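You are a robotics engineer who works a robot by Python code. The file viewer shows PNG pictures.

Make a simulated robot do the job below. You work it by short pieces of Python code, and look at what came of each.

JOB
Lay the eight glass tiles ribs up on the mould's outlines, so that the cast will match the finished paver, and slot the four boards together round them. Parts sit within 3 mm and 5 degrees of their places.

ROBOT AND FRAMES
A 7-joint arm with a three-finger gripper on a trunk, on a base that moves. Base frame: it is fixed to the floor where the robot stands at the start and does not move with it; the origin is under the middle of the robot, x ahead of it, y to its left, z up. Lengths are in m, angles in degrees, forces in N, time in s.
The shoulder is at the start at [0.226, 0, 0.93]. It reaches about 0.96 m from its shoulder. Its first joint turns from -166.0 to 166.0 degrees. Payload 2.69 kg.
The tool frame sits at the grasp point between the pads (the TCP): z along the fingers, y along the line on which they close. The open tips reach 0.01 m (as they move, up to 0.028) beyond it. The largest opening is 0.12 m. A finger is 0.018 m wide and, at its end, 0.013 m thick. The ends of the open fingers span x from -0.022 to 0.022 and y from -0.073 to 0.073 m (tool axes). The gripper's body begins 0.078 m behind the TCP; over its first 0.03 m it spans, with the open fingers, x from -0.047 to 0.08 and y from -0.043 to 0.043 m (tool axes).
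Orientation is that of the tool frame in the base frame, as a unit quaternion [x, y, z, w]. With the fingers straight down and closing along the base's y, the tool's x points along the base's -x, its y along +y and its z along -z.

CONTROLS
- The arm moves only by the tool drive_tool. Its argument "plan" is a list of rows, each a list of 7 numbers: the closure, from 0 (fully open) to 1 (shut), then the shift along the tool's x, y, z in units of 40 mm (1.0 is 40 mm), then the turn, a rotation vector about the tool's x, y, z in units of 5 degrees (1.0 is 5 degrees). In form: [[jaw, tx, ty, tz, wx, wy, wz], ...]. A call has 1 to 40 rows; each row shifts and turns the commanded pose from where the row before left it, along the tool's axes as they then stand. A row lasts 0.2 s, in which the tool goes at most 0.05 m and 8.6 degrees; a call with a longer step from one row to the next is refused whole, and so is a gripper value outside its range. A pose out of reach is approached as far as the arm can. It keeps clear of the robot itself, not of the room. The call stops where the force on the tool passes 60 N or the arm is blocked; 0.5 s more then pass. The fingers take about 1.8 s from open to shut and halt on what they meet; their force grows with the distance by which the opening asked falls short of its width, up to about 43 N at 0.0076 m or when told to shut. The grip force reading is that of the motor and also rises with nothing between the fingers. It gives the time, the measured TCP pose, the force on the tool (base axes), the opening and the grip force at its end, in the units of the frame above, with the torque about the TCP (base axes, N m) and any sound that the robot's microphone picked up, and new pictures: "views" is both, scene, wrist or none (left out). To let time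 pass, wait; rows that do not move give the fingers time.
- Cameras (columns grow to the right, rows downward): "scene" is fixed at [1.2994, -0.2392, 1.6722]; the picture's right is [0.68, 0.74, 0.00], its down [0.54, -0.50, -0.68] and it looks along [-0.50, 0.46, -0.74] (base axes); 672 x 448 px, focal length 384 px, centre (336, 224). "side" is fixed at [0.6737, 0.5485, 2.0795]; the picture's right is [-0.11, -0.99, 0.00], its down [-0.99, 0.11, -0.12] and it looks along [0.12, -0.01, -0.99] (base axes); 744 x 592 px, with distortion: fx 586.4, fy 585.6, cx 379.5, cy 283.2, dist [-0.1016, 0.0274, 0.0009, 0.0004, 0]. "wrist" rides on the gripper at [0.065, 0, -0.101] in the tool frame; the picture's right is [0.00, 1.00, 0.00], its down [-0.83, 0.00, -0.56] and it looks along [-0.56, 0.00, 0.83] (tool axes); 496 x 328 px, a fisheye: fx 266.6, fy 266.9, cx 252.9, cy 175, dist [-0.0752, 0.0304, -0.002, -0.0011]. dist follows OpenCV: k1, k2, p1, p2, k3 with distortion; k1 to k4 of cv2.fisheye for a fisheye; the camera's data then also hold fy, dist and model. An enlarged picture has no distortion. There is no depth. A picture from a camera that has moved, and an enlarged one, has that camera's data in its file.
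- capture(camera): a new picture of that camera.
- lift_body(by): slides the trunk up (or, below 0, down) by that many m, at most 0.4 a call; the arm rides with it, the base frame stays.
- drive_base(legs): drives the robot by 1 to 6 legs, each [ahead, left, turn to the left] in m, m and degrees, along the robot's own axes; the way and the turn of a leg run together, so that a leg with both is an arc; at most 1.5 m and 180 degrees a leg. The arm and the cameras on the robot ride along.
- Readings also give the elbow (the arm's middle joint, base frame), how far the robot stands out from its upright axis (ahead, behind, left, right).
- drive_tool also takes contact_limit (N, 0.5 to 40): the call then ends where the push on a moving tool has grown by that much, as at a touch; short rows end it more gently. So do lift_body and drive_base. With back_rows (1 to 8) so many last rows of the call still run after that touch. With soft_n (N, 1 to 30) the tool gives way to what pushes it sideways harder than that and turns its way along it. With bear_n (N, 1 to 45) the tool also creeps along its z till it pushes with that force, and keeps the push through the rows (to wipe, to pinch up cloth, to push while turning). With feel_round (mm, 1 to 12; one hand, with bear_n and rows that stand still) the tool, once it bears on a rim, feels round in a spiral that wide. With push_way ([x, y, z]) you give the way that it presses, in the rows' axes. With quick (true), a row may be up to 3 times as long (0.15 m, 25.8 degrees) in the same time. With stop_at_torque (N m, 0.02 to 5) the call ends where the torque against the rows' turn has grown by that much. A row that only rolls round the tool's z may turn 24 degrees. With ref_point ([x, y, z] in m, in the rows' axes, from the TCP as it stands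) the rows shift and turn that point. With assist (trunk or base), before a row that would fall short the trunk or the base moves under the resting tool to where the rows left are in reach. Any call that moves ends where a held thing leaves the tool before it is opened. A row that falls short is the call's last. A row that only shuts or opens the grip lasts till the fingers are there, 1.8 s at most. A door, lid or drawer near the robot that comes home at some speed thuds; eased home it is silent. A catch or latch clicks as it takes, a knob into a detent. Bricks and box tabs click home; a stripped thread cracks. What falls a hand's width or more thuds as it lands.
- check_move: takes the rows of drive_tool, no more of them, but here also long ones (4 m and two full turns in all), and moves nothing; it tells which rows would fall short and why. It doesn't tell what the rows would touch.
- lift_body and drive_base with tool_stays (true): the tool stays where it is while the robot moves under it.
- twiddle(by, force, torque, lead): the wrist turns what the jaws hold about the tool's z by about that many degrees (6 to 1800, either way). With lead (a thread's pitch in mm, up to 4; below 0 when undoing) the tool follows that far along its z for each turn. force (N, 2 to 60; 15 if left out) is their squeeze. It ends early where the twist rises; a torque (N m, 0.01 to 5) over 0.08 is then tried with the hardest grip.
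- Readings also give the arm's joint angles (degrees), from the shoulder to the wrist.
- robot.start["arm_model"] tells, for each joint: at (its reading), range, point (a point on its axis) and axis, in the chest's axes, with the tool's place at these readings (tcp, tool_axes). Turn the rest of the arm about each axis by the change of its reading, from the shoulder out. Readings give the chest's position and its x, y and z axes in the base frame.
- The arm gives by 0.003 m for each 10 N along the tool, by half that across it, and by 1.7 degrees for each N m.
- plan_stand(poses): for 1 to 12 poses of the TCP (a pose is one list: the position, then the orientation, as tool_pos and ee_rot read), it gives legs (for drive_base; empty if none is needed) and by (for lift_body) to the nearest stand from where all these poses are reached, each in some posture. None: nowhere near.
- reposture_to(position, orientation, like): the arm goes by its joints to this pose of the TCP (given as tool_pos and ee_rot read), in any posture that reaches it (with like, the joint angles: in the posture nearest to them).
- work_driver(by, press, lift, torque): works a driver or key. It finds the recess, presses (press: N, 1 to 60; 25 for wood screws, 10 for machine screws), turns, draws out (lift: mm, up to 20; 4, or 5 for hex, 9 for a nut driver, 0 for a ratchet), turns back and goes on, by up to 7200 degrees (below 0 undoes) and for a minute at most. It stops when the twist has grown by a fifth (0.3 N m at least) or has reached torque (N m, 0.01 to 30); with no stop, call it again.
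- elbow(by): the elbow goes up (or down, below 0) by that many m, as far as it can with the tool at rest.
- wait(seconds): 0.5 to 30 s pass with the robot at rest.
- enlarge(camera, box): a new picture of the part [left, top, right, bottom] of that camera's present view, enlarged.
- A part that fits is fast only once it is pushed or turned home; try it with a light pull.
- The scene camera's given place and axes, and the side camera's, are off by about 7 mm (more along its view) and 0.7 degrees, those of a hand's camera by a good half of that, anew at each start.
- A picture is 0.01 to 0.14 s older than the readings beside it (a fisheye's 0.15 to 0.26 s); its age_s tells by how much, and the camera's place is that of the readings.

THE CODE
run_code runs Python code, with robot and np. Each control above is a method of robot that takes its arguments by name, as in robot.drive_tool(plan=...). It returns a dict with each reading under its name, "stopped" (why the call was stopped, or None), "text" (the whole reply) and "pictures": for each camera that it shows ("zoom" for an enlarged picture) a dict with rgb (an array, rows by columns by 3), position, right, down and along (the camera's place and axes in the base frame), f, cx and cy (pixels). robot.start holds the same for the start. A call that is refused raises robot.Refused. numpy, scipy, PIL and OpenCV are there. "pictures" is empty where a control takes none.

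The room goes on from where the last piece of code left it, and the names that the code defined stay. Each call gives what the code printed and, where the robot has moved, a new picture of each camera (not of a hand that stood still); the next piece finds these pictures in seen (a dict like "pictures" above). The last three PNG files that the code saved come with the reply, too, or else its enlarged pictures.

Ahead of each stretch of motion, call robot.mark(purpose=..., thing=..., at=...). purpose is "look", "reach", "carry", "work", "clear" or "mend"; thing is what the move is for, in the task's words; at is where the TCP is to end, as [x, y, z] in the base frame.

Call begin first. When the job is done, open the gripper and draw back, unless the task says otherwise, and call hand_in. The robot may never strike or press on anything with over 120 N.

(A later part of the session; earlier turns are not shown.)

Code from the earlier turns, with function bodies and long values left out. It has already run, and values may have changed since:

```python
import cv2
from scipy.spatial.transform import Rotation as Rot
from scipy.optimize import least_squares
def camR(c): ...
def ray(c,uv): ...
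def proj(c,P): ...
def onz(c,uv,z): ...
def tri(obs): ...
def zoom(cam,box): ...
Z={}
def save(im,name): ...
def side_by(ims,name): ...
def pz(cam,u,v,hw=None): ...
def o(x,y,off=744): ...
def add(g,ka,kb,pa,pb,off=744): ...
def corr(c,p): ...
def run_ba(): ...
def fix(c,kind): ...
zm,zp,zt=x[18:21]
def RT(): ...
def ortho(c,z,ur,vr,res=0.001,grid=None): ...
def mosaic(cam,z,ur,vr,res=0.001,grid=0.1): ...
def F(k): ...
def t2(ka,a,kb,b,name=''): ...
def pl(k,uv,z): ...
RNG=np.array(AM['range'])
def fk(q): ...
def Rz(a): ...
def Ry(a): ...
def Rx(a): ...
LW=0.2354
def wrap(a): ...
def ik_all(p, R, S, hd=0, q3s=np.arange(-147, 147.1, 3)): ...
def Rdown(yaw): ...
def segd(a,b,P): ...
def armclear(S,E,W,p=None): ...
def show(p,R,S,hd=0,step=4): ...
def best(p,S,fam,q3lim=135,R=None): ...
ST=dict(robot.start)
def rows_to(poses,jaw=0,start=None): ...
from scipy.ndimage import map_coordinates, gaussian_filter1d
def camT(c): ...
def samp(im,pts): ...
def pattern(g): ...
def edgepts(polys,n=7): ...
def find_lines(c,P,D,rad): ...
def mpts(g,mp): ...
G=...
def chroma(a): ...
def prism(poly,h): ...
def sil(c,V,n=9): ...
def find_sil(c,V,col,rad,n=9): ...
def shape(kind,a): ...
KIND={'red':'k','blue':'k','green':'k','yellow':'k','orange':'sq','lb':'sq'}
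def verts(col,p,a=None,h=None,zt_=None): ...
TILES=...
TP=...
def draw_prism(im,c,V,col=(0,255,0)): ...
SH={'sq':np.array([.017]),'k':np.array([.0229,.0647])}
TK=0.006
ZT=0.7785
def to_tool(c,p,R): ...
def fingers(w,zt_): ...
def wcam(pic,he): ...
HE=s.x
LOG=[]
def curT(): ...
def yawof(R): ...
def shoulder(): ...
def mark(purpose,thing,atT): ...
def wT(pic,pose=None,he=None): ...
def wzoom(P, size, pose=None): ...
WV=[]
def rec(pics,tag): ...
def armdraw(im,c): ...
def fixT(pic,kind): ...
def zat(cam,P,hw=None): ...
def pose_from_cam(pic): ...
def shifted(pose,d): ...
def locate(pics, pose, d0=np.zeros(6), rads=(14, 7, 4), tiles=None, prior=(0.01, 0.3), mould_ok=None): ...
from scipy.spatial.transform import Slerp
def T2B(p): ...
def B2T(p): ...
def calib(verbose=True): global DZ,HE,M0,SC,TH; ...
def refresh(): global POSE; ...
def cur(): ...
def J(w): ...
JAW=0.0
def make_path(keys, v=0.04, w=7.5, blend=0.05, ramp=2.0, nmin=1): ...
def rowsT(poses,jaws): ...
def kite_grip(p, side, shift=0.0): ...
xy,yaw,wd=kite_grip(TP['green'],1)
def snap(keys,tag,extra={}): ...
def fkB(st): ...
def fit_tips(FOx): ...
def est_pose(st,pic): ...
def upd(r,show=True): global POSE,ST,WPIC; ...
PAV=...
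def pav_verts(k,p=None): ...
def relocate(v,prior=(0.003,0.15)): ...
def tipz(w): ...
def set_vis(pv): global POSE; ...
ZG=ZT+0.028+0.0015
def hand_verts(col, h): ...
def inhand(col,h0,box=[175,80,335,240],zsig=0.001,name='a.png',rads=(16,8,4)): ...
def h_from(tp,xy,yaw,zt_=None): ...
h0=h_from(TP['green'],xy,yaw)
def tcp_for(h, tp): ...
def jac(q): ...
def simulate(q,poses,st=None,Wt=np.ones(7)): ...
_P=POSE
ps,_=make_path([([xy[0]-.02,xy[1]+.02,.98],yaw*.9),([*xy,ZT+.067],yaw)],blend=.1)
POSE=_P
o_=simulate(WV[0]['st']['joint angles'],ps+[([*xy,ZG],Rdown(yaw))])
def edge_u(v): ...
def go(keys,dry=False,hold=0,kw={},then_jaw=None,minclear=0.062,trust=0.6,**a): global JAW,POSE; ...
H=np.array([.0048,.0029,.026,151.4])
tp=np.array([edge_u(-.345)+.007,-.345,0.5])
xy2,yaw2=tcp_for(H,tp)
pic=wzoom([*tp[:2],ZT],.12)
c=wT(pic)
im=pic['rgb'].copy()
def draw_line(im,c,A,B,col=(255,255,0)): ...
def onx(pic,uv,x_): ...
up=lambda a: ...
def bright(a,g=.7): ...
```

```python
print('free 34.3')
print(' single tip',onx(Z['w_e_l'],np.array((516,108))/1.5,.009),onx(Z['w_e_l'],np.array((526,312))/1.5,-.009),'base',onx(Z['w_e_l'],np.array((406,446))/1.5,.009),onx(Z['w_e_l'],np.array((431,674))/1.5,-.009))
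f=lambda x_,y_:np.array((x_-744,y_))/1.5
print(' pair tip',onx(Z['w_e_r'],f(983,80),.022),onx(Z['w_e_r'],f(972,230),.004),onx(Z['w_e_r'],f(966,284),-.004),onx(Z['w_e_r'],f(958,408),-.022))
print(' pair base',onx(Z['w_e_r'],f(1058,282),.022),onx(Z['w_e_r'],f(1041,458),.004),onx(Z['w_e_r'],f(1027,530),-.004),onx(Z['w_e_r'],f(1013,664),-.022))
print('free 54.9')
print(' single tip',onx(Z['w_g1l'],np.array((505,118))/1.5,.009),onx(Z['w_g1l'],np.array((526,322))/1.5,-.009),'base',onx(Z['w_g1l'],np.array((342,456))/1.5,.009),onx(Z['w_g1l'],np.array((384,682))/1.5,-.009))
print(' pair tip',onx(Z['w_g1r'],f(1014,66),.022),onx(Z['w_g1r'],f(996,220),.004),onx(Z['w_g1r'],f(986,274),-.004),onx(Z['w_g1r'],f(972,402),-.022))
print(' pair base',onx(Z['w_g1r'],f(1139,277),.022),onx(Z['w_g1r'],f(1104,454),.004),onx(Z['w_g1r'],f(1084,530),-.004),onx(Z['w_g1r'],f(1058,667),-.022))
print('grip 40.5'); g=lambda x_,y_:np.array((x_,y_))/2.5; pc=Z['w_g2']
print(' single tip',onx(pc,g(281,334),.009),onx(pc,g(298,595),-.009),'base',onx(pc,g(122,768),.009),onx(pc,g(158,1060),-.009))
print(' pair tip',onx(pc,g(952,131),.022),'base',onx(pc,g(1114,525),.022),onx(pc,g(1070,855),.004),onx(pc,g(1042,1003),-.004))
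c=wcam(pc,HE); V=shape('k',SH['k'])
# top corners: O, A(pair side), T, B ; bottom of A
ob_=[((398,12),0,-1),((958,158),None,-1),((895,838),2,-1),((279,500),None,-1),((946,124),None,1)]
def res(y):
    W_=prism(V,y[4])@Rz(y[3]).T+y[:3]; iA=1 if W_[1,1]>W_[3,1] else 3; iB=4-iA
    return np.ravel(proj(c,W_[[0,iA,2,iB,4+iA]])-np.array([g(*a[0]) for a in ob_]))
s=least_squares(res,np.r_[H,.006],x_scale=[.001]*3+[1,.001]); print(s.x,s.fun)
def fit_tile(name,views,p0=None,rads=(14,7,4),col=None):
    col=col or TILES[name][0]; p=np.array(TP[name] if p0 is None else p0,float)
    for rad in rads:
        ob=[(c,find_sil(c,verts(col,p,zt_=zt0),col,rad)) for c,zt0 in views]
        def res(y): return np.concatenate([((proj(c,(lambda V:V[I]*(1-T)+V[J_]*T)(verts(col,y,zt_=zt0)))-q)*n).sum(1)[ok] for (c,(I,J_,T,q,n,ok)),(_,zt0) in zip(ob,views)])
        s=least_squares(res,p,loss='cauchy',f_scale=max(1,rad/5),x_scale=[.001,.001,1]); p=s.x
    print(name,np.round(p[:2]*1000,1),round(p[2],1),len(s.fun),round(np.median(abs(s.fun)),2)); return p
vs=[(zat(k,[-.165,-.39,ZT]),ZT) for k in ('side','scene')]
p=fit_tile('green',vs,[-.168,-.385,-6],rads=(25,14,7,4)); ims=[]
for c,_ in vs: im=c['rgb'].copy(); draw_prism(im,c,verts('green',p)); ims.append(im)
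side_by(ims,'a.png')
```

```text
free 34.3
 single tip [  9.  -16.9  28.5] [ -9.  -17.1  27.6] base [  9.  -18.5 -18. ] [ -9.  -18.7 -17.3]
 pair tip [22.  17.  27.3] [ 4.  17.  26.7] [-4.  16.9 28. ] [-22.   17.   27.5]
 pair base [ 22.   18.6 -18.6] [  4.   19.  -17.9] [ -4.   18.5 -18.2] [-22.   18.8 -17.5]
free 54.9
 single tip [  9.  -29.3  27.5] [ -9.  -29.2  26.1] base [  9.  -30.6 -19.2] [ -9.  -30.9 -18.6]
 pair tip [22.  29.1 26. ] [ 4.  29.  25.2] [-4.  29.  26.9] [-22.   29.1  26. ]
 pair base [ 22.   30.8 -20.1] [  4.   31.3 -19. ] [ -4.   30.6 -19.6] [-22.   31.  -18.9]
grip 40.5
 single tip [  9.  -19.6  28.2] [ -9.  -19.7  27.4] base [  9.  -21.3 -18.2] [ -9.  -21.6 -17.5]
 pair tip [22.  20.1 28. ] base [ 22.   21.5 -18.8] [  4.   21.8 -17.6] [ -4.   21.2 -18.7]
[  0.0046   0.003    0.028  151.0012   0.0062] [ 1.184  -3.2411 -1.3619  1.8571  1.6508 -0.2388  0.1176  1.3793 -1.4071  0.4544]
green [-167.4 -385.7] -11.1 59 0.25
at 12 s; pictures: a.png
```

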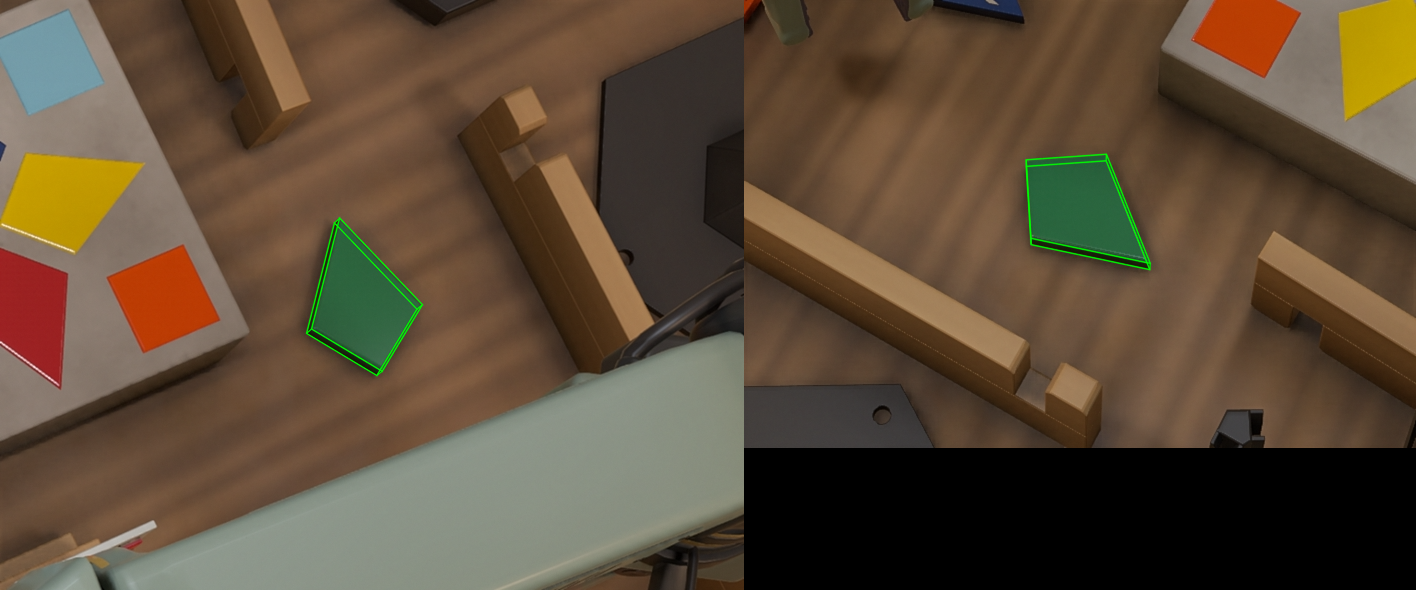

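```python
TP['green']=p
xy,yaw,wd=kite_grip(TP['green'],1,shift=-0.002); print(xy,yaw)
mark('mend','green glass tile',[*xy,ZG-.002])
r=go([([xy[0]-.02,xy[1],ZG+.035],yaw,J(.054)),([*xy,ZG+.012],yaw,J(.052))],blend=.03,v=.035,hold=2)
v=snap(['green'],'G2')
def look(v,rads=(20,10,5),pav=(),prior=(0.003,0.15),name='a.png'):
    d,ob,s=locate(v['pics'],curT(),rads=rads,prior=(0.004,0.1)); ob=list(ob)
    for k in pav:
        V=pav_verts(k); pic=wzoom(V.mean(0),.09); c=wT(pic,shifted(v['pose'],d))
        I,J_,T,q,n,ok=find_sil(c,V,PAV[k][0],14); P=V[I]*(1-T)+V[J_]*T; ob.append((pic,P[ok],q[ok],n[ok]))
    v['ob']=ob; d,pv=relocate(v,prior); ims=[]
    for k,pic in v['pics'].items():
        im=pic['rgb'].copy(); c=wT(pic,pv)
        if k in TP: draw_prism(im,c,verts(TILES[k][0],TP[k]))
        else:
            for pl_ in pattern(G): draw_prism(im,c,prism(pl_,0)+[0,0,zm])
        ims.append(im)
    side_by(ims[:3],name); print('vision-reading',np.round(d[:3]*1000,1),np.round(np.degrees(d[3:]),2),'pose',np.round(pv[0]*1000,1),'n',[len(a[1]) for a in ob]); return pv
pv=look(v,pav=('p_or','p_ye','p_lb'))
```

```text
[-0.1667 -0.3903] -39.8358781779573
stop: None | t 13.8 | T [-165.8 -390.2  820.9] yaw -40.0 z-axis [-0.002  0.001 -1.   ] | F [-0.5, 0.0, 0.1] w 0.0524 0.3
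   q [-5.1, 94.3, 91.3, 77.6, 85.4, 89.7, 147.8] elbow [-0.308 -0.054  1.057] shoulder [-0.672 -0.053  1.03 ] clear [0.301 0.301 0.553] {}
   8 rows, err [0.9 0.1 0.9] [ 0.03  0.11 -0.17] mean F [0.35, 0.03, 0.18]
vision-reading [0.2 0.7 0.3] [ 0.4   0.09 -0.37] pose [-166.1 -389.6  820.6] n [27, 38, 31, 35]
at 14 s; pictures: scene, wrist, side, a.png
```

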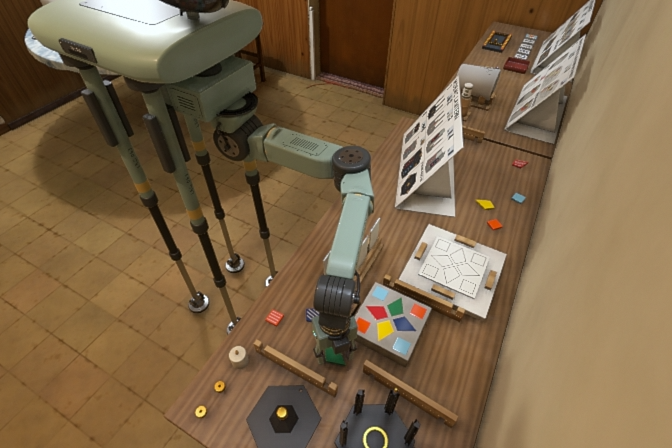

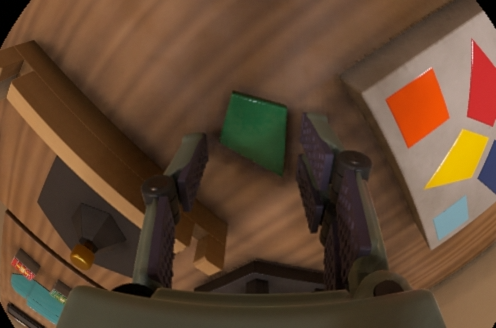

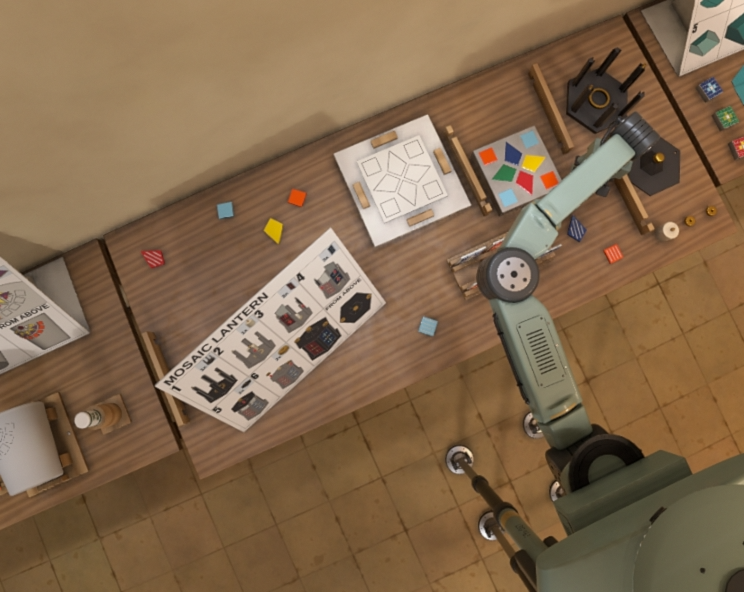

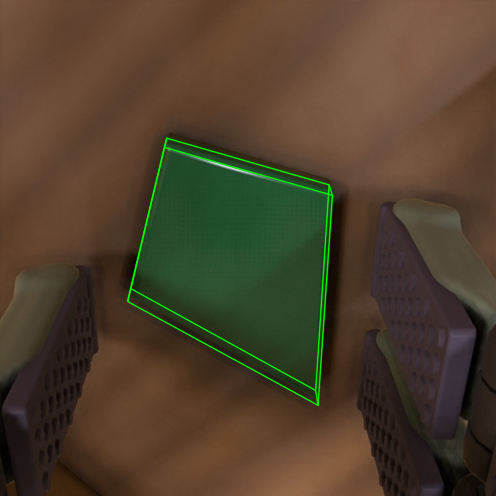

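```python
set_vis(pv)
def touch(xy,yaw,z_fast,z_end,limit=3,fast=0.004,slow=0.001,back=None,R=None):
    p,R0=curT(); R1=Rdown(yaw) if R is None else R
    n1=max(1,int(np.ceil((p[2]-z_fast)/fast))); tgt=np.r_[xy,z_fast]
    sl=Slerp([0,1],Rot.from_matrix([R0,R1])); fr=np.arange(1,n1+1)/n1; fx=np.minimum(1,fr*1.5)
    poses=[(np.r_[p[:2]+(tgt[:2]-p[:2])*b,p[2]+(z_fast-p[2])*a],sl(b).as_matrix()) for a,b in zip(fr,fx)]
    poses+=[(np.r_[xy,z],R1) for z in np.arange(z_fast-slow,z_end-1e-6,-slow)]
    rows=rowsT(poses,[JAW]*len(poses)); kw={}
    if back: rows+=back; kw['back_rows']=len(back)
    r=robot.drive_tool(plan=rows,contact_limit=limit,**kw); upd(r); return r
r=touch(xy,yaw,0.809,0.799); print(r['text'])
```

```text
stop: stopped in row 9: the force on the tool changed by as much as was asked; the commanded pose now lies on the row's line, as far along as the tool got | t 16.1 | T [-167.1 -391.3  807.2] yaw -39.5 z-axis [ 0.003 -0.006 -1.   ] | F [-0.1, 0.4, 0.3] w 0.0524 0.0
   q [-5.3, 93.3, 92.1, 78.3, 86.4, 88.3, 146.8] elbow [-0.307 -0.053  1.051] shoulder [-0.672 -0.053  1.03 ] clear [0.297 0.297 0.551] {}
clock: 16.1
tool_pos: [1.0199, 0.0346, 0.8082]
ee_rot: [0.197, 0.98, -0.003, 0.003]
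contact_force: [-0.1, 0.4, 0.3]
ft_torque: [0.0, 0.02, 0.02]
gripper_width: 0.0524
finger_force: 0.0
joint angles: [-5.3, 93.3, 92.1, 78.3, 86.4, 88.3, 146.8]
elbow: [0.7894, 0.316, 1.0503]
joints allow a turn about the tool's z of: [20.0, -320.0]
trunk travel left (down, up): [-0.607, 0.006]
robot x, y, heading: [0.2265, 0.1462, 17.2]
stands out: [0.774, 0.306, 0.306, 0.386]
chest position: [0.3469, 0.1809, 1.0296]
chest axes: [[0.9565, 0.2917, 0.0], [-0.2917, 0.9565, 0.0], [0.0, 0.0, 1.0]]
stopped in row 9: the force on the tool changed by as much as was asked; the commanded pose now lies on the row's line, as far along as the tool got
at 16 s; pictures: scene, wrist, side
```

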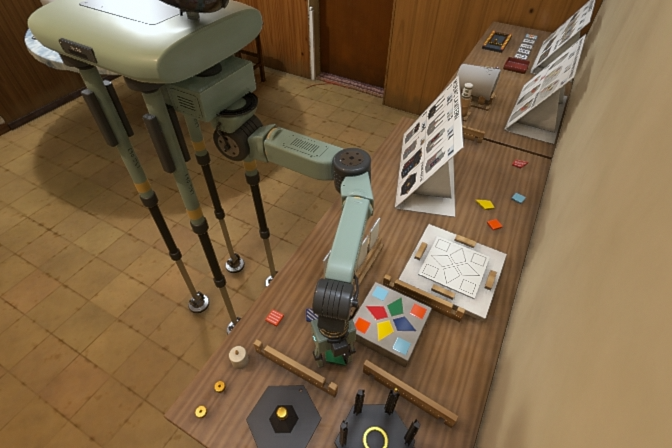

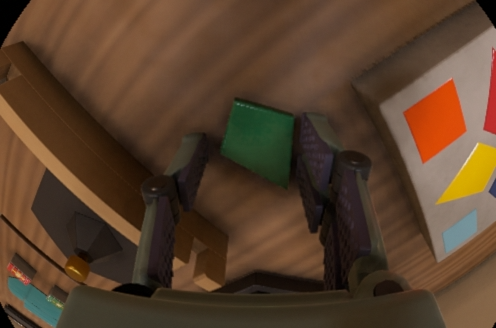

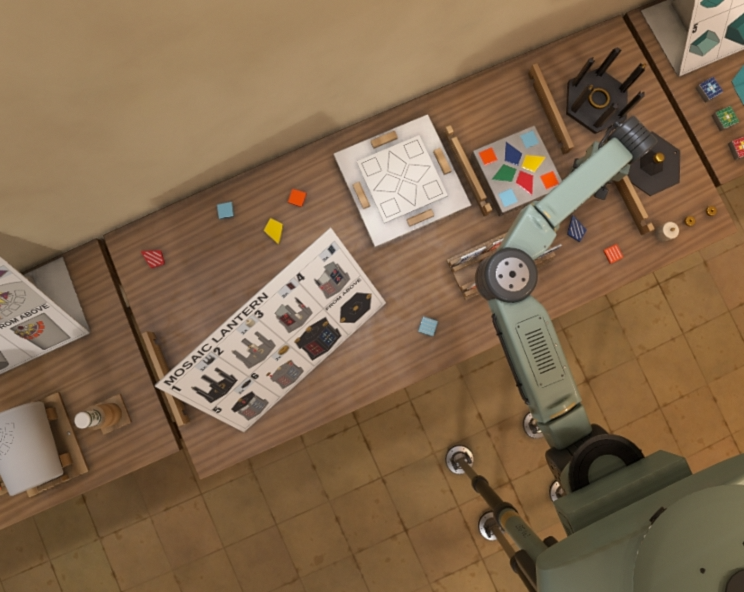

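```python
v=snap(['green'],'G3'); pv=look(v,pav=('p_or','p_ye','p_lb'),name='b.png'); set_vis(pv)
r=go([([*xy,ZT+.0277],yaw)],v=.002,then_jaw=J(.0365)); 
Z['w_g3']=zoom('wrist',[190,85,320,215]); save(bright(cv2.resize(Z['w_g3']['rgb'],None,fx=2,fy=2,interpolation=cv2.INTER_CUBIC)),'a.png')
```

```text
vision-reading [-0.4  0.2  0. ] [ 0.27  0.04 -0.24] pose [-167.6 -391.1  807.2] n [25, 36, 29, 35]
stop: None | t 17.4 | T [-165.8 -390.7  807.9] yaw -39.5 z-axis [ 0.003 -0.005 -1.   ] | F [2.1, 1.3, 4.7] w 0.0405 16.9
   q [-5.3, 93.3, 92.0, 78.1, 86.4, 88.4, 146.9] elbow [-0.307 -0.053  1.051] shoulder [-0.672 -0.053  1.03 ] clear [0.297 0.297 0.551] {}
   4 rows, err [ 0.9 -0.4  1.7] [-0.28 -0.15  0.31] mean F [1.13, 1.52, 3.99]
at 17 s; pictures: scene, wrist, side, b.png, a.png
```

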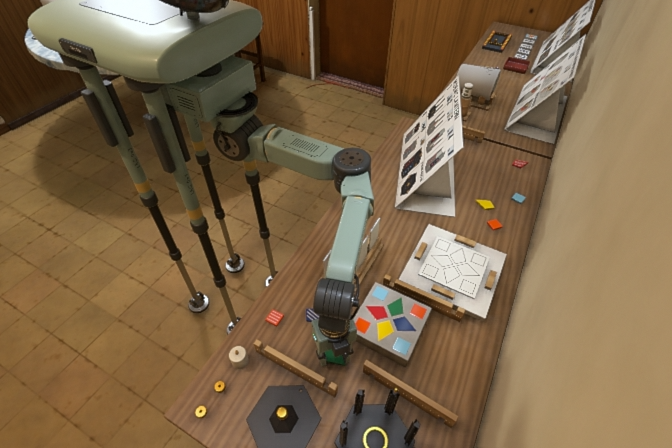

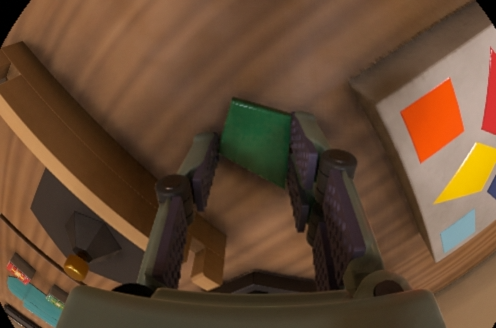

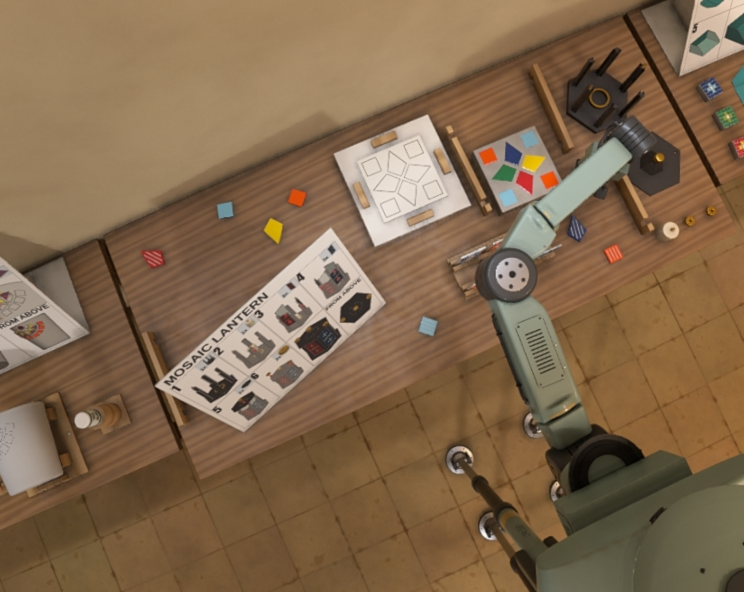

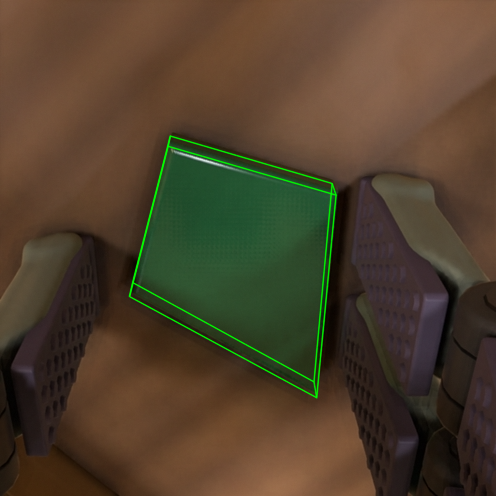

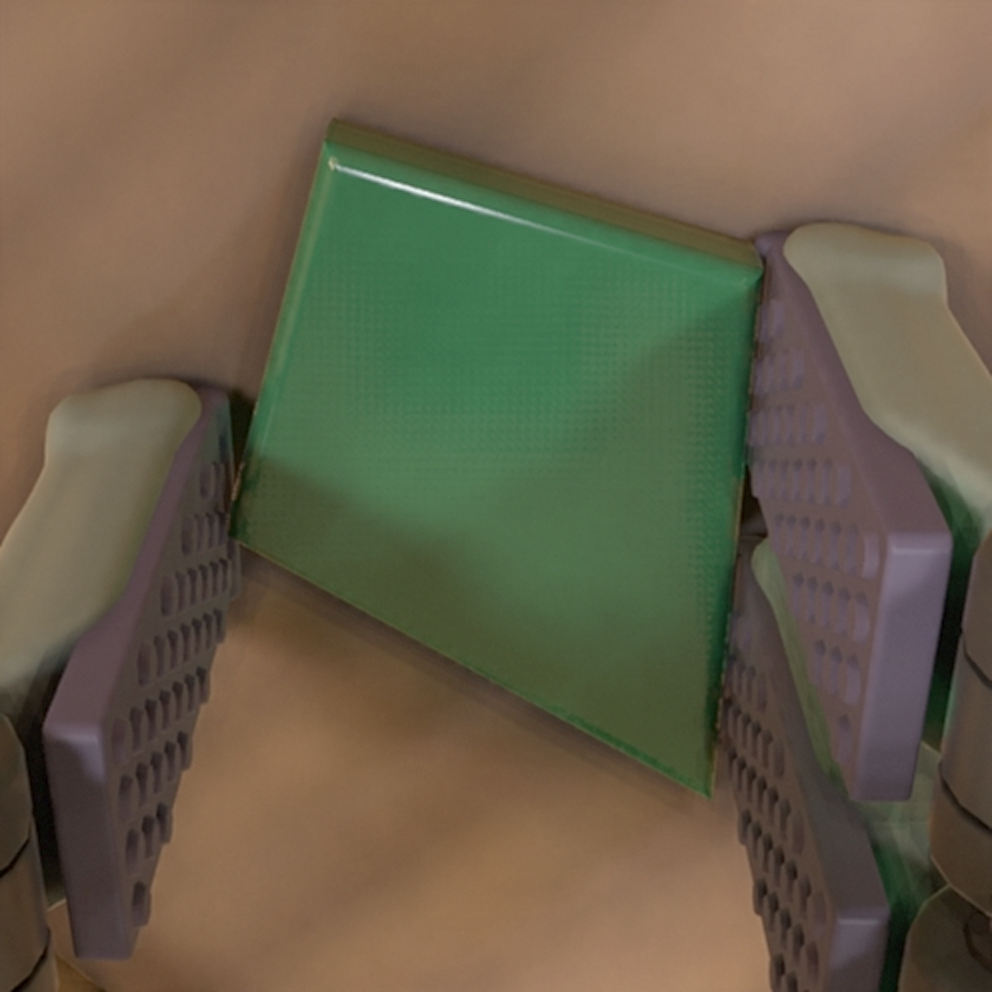

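```python
def cornerfit(pc,pts,idx,H0,scale=2.0,kind='k'):
    c=wcam(pc,HE); V=shape(kind,SH[kind])
    def res(y):
        W_=prism(V,y[4])@Rz(y[3]).T+y[:3]; return np.ravel(proj(c,W_[idx])-np.array(pts)/scale)
    s=least_squares(res,np.r_[H0,.006],x_scale=[.001]*3+[1,.001]); print(np.round(s.x*[1000,1000,1000,1,1000],2),np.round(s.fun,1)); return s.x
cornerfit(Z['w_g3'],[(326,143),(333,118),(763,272),(752,238),(711,799),(229,537)],[0,4,1,5,2,3],H)
mark('carry','green glass tile',[edge_u(-.345)+.01,-.35,ZG])
p,R=curT()
r=go([([*p[:2],ZT+.0277+.007],R)],v=.003,hold=3)
Z['w_g4']=zoom('wrist',[190,85,320,215]); save(bright(cv2.resize(Z['w_g4']['rgb'],None,fx=2,fy=2,interpolation=cv2.INTER_CUBIC)),'a.png')
```

```text
[  3.62   3.06  27.64 151.4    6.52] [ 0.3  0.6  0.2 -0.8 -0.8 -0.2 -0.3  0.9  1.3  0.4 -0.6 -0.9]
stop: None | t 19.1 | T [-165.5 -390.2  811.3] yaw -39.5 z-axis [-0.003 -0.009 -1.   ] | F [0.1, -0.5, -0.1] w 0.0405 16.7
   q [-5.4, 93.5, 91.7, 78.0, 85.9, 88.6, 147.2] elbow [-0.307 -0.05   1.053] shoulder [-0.672 -0.053  1.03 ] clear [0.296 0.296 0.551] {}
   8 rows, err [ 0.8  0.3 -1.9] [-0.44  0.24  0.22] mean F [0.23, 0.11, -0.26]
at 19 s; pictures: scene, wrist, side, a.png
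```

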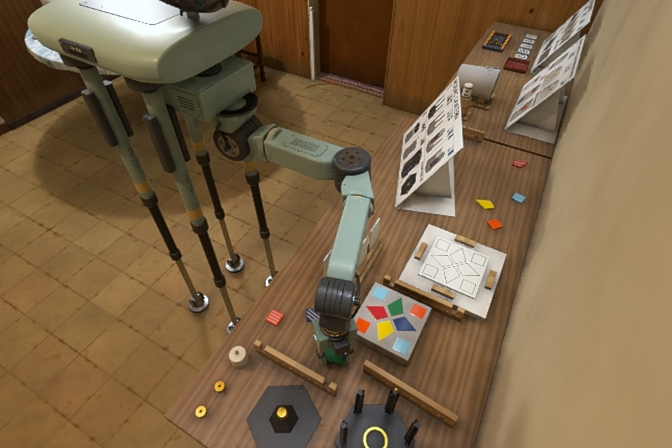

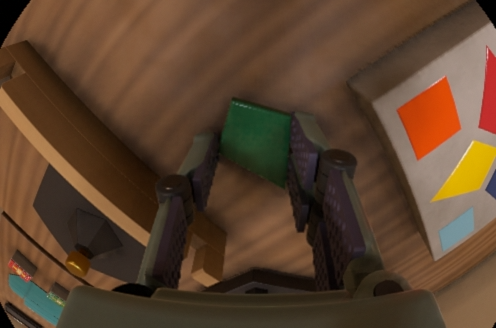

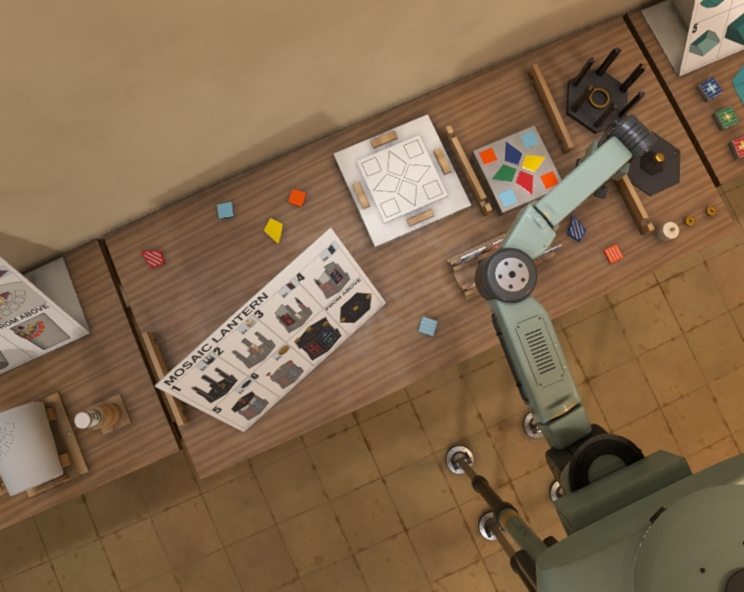

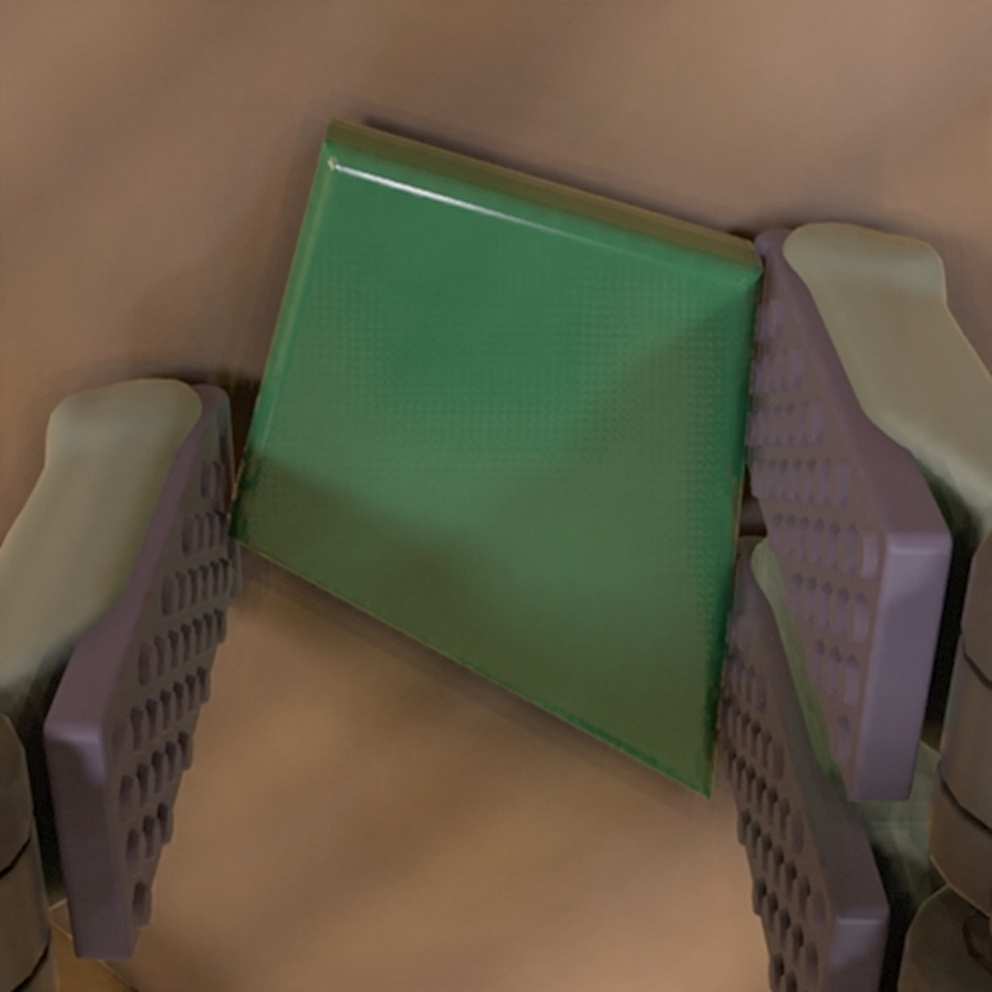

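```python
H=np.array([.0036,.0030,.0270,151.4]); ZG=ZT+0.0285
tp=np.array([edge_u(-.345)+.007,-.345,0.5]); xy2,yaw2=tcp_for(H,tp); print(xy2,yaw2)
p,R=curT()
r=go([([p[0]-.005,p[1],ZG+.024],yaw),([*xy2,ZG+.024],yaw2),([*xy2,ZG+.007],yaw2)],blend=.03,v=.028,ramp=3,hold=2)
def draw_line(im,c,A,B,col=(255,255,0)):
    pts=proj(c,np.array(A)+(np.array(B)-A)*np.linspace(0,1,30)[:,None])-.5; cv2.polylines(im,[np.round(pts*16).astype(np.int32)],False,col,1,cv2.LINE_AA,4)
def edge_look(col,H,vv,name='a.png'):
    pic=zoom('wrist',[160,50,350,240]); c=wT(pic); im=pic['rgb'].copy()
    draw_line(im,c,[edge_u(vv-.07),vv-.07,ZT],[edge_u(vv+.07),vv+.07,ZT]); draw_prism(im,wcam(pic,HE),hand_verts(col,H)); side_by([bright(pic['rgb']),im],name); return pic
pic=edge_look('green',H,-.345)
```

```text
[-0.4148 -0.3493] -28.099999999999994
stop: None | t 22.2 | T [-414.6 -350.2  813.4] yaw -28.1 z-axis [-0.002 -0.005 -1.   ] | F [-0.9, -0.3, -0.7] w 0.0405 16.6
   q [-14.0, 97.0, 90.4, 125.9, 84.5, 85.3, 96.6] elbow [-0.32  -0.001  1.078] shoulder [-0.672 -0.053  1.03 ] clear [0.279 0.279 0.537] {}
   15 rows, err [ 0.2 -0.8 -0.6] [-0.28  0.12 -0.  ] mean F [-0.06, -0.14, -0.78]
at 22 s; pictures: scene, wrist, side, a.png
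```

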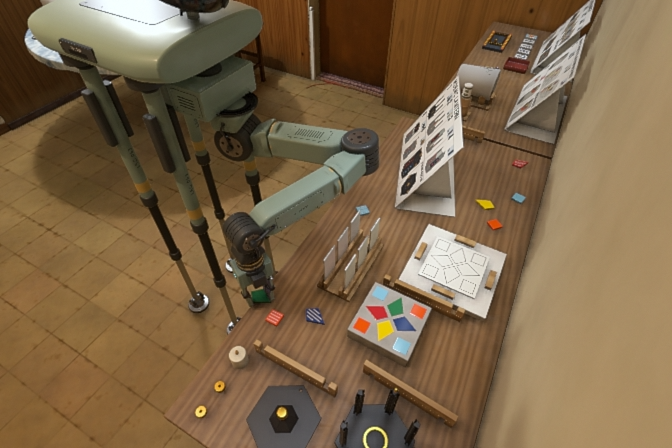

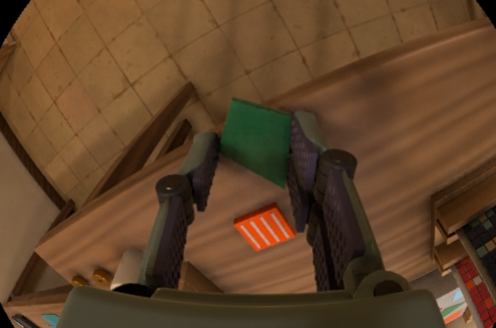

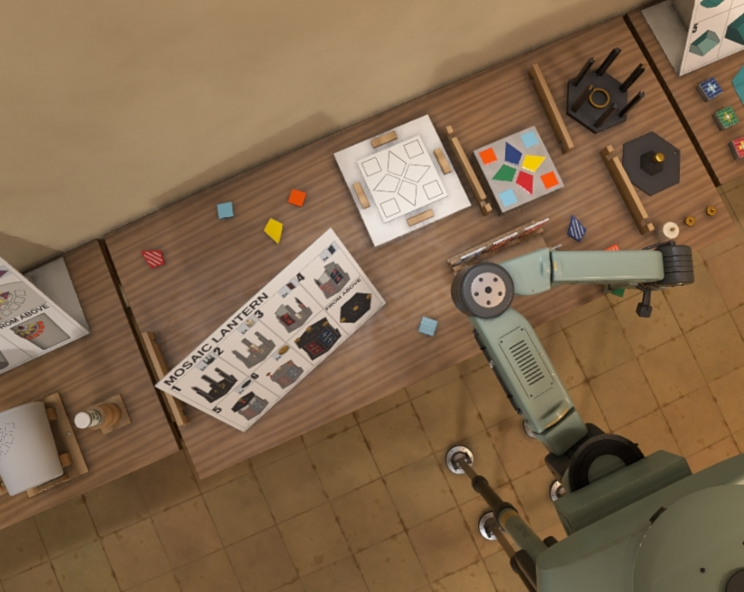

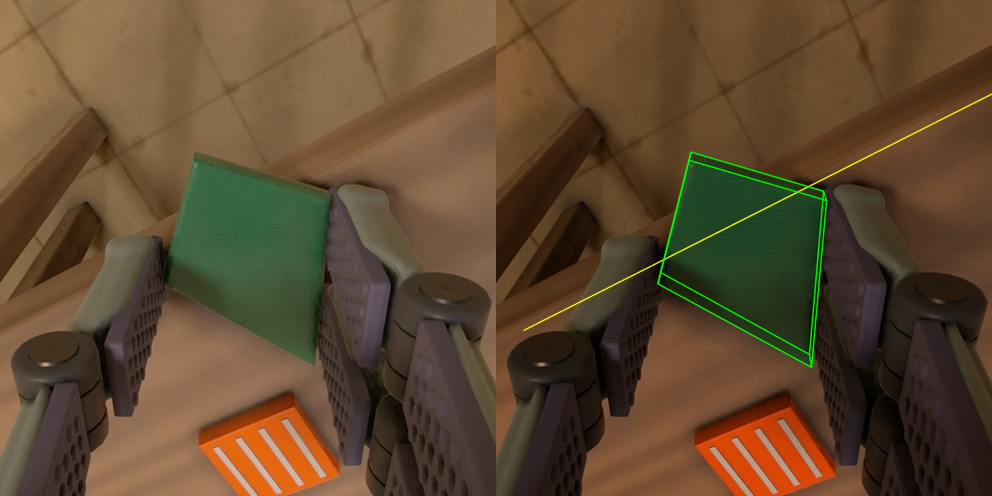

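```python
pic=zoom('wrist',[290,40,380,130]); c=wT(pic); im=bright(pic['rgb']); im2=im.copy()
for du,dz,col in ((0,0,(255,255,0)),(.004,0,(0,255,255)),(0,-.004,(255,0,255)),(0,-.03,(0,255,0))):
    draw_line(im2,c,[edge_u(-.32)+du,-.32,ZT+dz],[edge_u(-.2)+du,-.2,ZT+dz],col)
side_by([im,im2],'a.png')
c=zat('scene',[-.421,-.68,ZT],20); im=c['rgb'].copy(); side_by([bright(im),bright(zat('side',[-.433,.68,ZT],25)['rgb'])],'b.png')
```

```text
at 22 s; pictures: a.png, b.png
```

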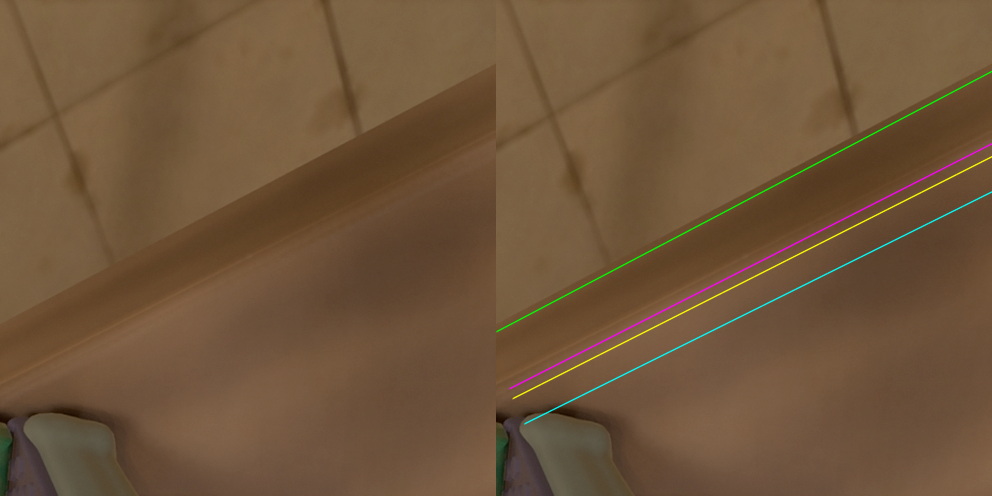

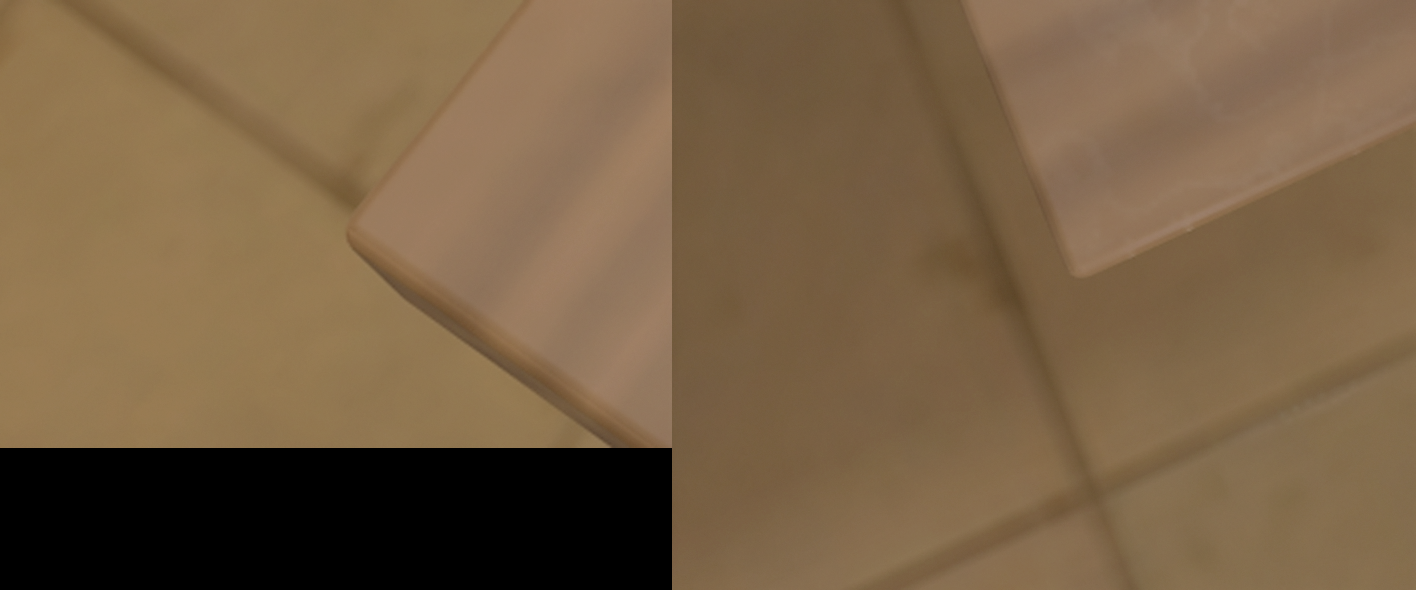

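```python
r=go([([*xy2,ZG+.0003],yaw2)],v=.004,ramp=1,hold=1)
mark('clear','green glass tile',[xy2[0]+.02,xy2[1]+.02,.90])
def release(w,keys,**a):
    global JAW,POSE
    JAW=J(w); poses,jaws=make_path(keys,**a); rows=[[JAW,0,0,0,0,0,0]]+rowsT(poses,jaws)
    ck=robot.check_move(plan=rows)['text']; assert 'every row' in ck,ck
    r=robot.drive_tool(plan=rows); JAW=float(jaws[-1]); upd(r); return r
r=release(.052,[([*xy2,ZG+.04],yaw2),([xy2[0]+.03,xy2[1]+.03,.92],yaw2)],blend=.03)
TP['green']=tp
vs=[(zat('scene',[*tp[:2],ZT]),ZT)]; p=fit_tile('green',vs); im=vs[0][0]['rgb'].copy(); draw_prism(im,vs[0][0],verts('green',p)); draw_line(im,vs[0][0],[edge_u(-.42),-.42,ZT],[edge_u(-.27),-.27,ZT]); save(im,'a.png')
```

```text
stop: None | t 23.3 | T [-413.9 -350.3  808.3] yaw -28.1 z-axis [-0.001 -0.005 -1.   ] | F [-0.2, -0.1, -0.3] w 0.0405 16.1
   q [-14.0, 96.7, 91.1, 125.9, 85.2, 84.9, 96.6] elbow [-0.311  0.003  1.072] shoulder [-0.672 -0.053  1.03 ] clear [0.268 0.268 0.536] {}
   4 rows, err [ 1.  -0.9  1. ] [-0.31  0.08 -0.04] mean F None
stop: None | t 25.6 | T [-385.7 -318.7  921.3] yaw -28.2 z-axis [ 0.005 -0.002 -1.   ] | F [0.4, -0.3, -0.2] w 0.0514 0.1
   q [-20.6, 102.9, 76.0, 122.5, 71.9, 94.5, 104.1] elbow [-0.332  0.036  1.116] shoulder [-0.672 -0.052  1.028] clear [0.284 0.284 0.533] {}
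green [-415.4 -344.7] 0.7 37 0.3
at 26 s; pictures: scene, wrist, side, a.png
```

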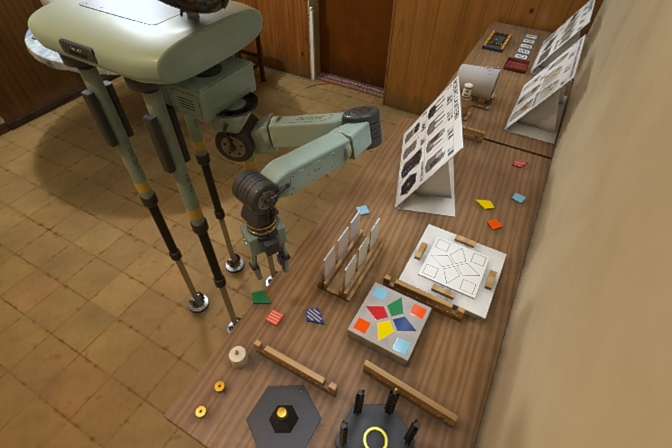

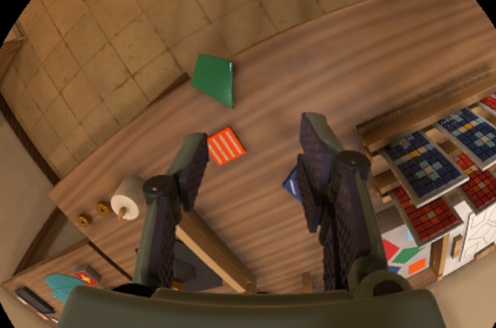

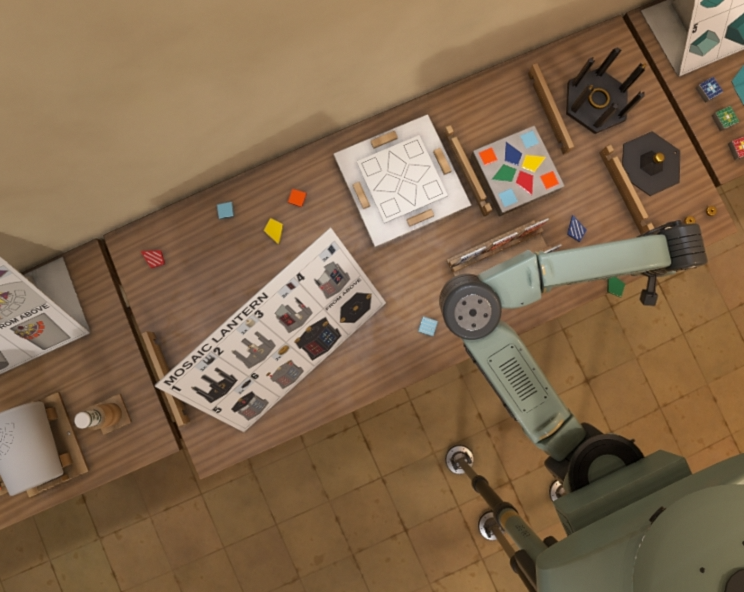

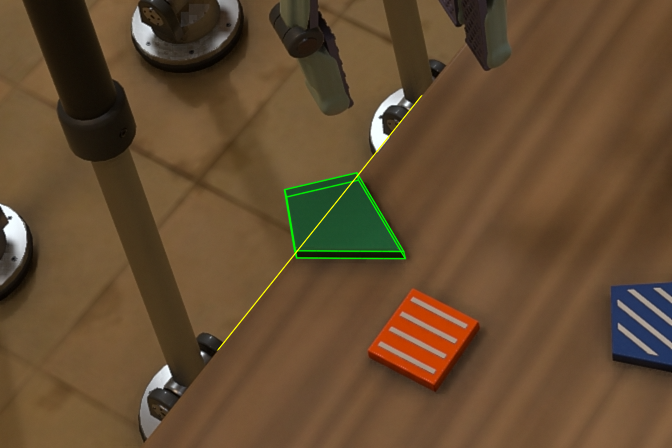

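```python
TP['green']=p
def simulate(q,poses,st=None):
    st=st or ST; C=np.array(st['chest axes']).T; c0=np.array(st['chest position']); q=np.array(q,float); out=[]
    for pt,Rt in poses:
        pt=C.T@(T2B(pt)-c0); Rt=C.T@RT()@Rt
        for it in range(10):
            Jm,p,R,pts=jac(q); e=np.r_[pt-p,Rot.from_matrix(Rt@R.T).as_rotvec()]*min(1,.3+.2*it)
            free=np.ones(7,bool); dq=np.zeros(7)
            for k in range(3):
                Jf=Jm[:,free]; dq[free]=np.degrees(Jf.T@np.linalg.solve(Jf@Jf.T+1e-5*np.eye(6),e-Jm[:,~free]@np.radians(dq[~free])))
                bad=free&((q+dq>RNG[:,1])|(q+dq<RNG[:,0]))
                if not bad.any(): break
                dq[bad]=np.clip(q+dq,RNG[:,0],RNG[:,1])[bad]-q[bad]; free&=~bad
            q=q+dq
        out.append((q.copy(),B2T(C@fk(q)[2][3]+c0)))
    return out
def vstand(u,v,z=1.03,hd=0):
    A=RT()@Rz(hd); return {'chest axes':A.T.tolist(),'chest position':(T2B([u,v,z])-0.1*A[:,0]).tolist()}
def vpose(q,st):
    C=np.array(st['chest axes']).T; p,R,pts,_=fk(np.array(q,float)); return C@p+st['chest position'],C@R
def vrun(q,st,keys,label='',**a):
    global POSE
    _P=POSE; POSE=vpose(q,st)
    try: poses,_=make_path(keys,**a)
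    finally: POSE=_P
    sim=simulate(q,poses,st); S=B2T(np.array(st['chest position'])+.1*np.array(st['chest axes'][0]))
    cl=np.array([armclear(S,E,p-LW*R[:,2],p) for (q_,E),(p,R) in zip(sim,poses)]); Q=np.array([q_ for q_,E in sim])
    err=max(np.linalg.norm(B2T(vpose(q_,st)[0])-p) for (q_,E),(p,R) in zip(sim,poses))
    print('%-10s n=%d'%(label,len(poses)),'card',np.round(cl.min(0)*1000),'q',np.round(Q[-1]),'marg',np.round(np.minimum(Q-RNG[:,0],RNG[:,1]-Q).min(0)),'Ez %.2f'%sim[-1][1][2],'err %.0f'%(err*1000)); return Q[-1]
def high_q(p,yaw,S,q2max=122):
    sol=[s_ for s_ in ik_all(p,Rdown(yaw),S,0,np.arange(30,147,1.)) if s_[0][5]>0 and s_[0][1]<=q2max]
    return max(sol,key=lambda s_:s_[2][2])[0]
SL=np.array([-.527,.39,1.03]); stL=vstand(*SL)
q=high_q([-.2,.10,.93],48.85,SL); print(q)
ZC=.90
def to_far(xy,yaw,z=ZG+.012): return [([-.02,.09,ZC],yaw),([*xy,ZC],yaw),([*xy,z],yaw)]
def to_spot(xy0,yaw0,xy,yaw): return [([*xy0,ZC],yaw0),([-.02,.08,ZC],yaw0+(yaw-yaw0)*.3),([-.39,.04,ZC],yaw0+(yaw-yaw0)*.7),([*xy,ZC-.03],yaw),([*xy,ZG+.007],yaw)]
def from_spot(xy0,yaw0,xy,yaw): return [([*xy0,ZC],yaw0),([-.37,.03,ZC+.02],yaw0+(yaw-yaw0)*.3),([-.02,.09,ZC+.02],yaw0+(yaw-yaw0)*.7),([*xy,ZC],yaw),([*xy,ZG+.012],yaw)]
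q=vrun(q,stL,to_far(TP['orange2'][:2],48.85),'orange2',blend=.1)
q=vrun(q,stL,to_spot(TP['orange2'][:2],48.85,[-.42,-.27],45.5),'spot',blend=.1)
q=vrun(q,stL,from_spot([-.42,-.27],45.5,TP['yellow'][:2],23.6),'yellow',blend=.1)
q=vrun(q,stL,to_spot(TP['yellow'][:2],23.6,[-.42,-.195],29.2),'spot',blend=.1)
q=vrun(q,stL,from_spot([-.42,-.195],29.2,TP['lb2'][:2],-12.7),'lb2',blend=.1)
q=vrun(q,stL,to_spot(TP['lb2'][:2],-12.7,[-.42,-.12],45.5),'spot',blend=.1)
q=vrun(q,stL,from_spot([-.42,-.12],45.5,TP['red'][:2],10.7),'red',blend=.1)
q=vrun(q,stL,[([.06,.58,ZC],10.7),([0,.15,ZC],110),([-.034,0,ZC],151.3),([-.034,0,.84],151.3)],'mould',blend=.1)
```

```text
[-19.067  120.7798  89.     112.7356  60.9176  79.4002  39.9629]
orange2    n=12 card [63. 68. 92.] q [-23. 104. 104.  78.  73.  80.  79.] marg [141.   4.  43.  36.  91.  29.  92.] Ez 1.11 err 0
spot       n=25 card [ 68.  73. 115.] q [ 54. 103. 110.  58.  68.  80.  27.] marg [110.   1.  37.  25.  91.  29.  92.] Ez 1.10 err 0
yellow     n=26 card [64. 62. 92.] q [-38. 103.  99.  94.  77.  81. 102.] marg [110.   1.  37.  29.  87.  28.  69.] Ez 1.11 err 0
spot       n=25 card [69. 68. 93.] q [ 41. 107. 107.  81.  70.  76.  33.] marg [123.   4.  40.  25.  88.  28.  69.] Ez 1.12 err 0
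lb2        n=28 card [ 27.  31. 107.] q [-36.  97.  96.  72.  82.  87. 158.] marg [123.   5.  41.  29.  82.  23.  14.] Ez 1.07 err 0
spot       n=26 card [ 32.  35. 112.] q [ 31. 111. 106. 100.  71.  72.  10.] marg [128.   5.  41.  25.  83.  23.  14.] Ez 1.15 err 0
red        n=30 card [88. 63. 94.] q [-55.  97.  95.  73.  82.  87. 152.] marg [109.   4.  42.  28.  82.  22.  20.] Ez 1.07 err 0
mould      n=25 card [ 95.  65. 103.] q [  5. 108. 109.  71.  66.  79. -42.] marg [109.  11.  38.  58.  82.  23.  20.] Ez 1.13 err 0
at 26 s; pictures: none, as the robot has not moved
```

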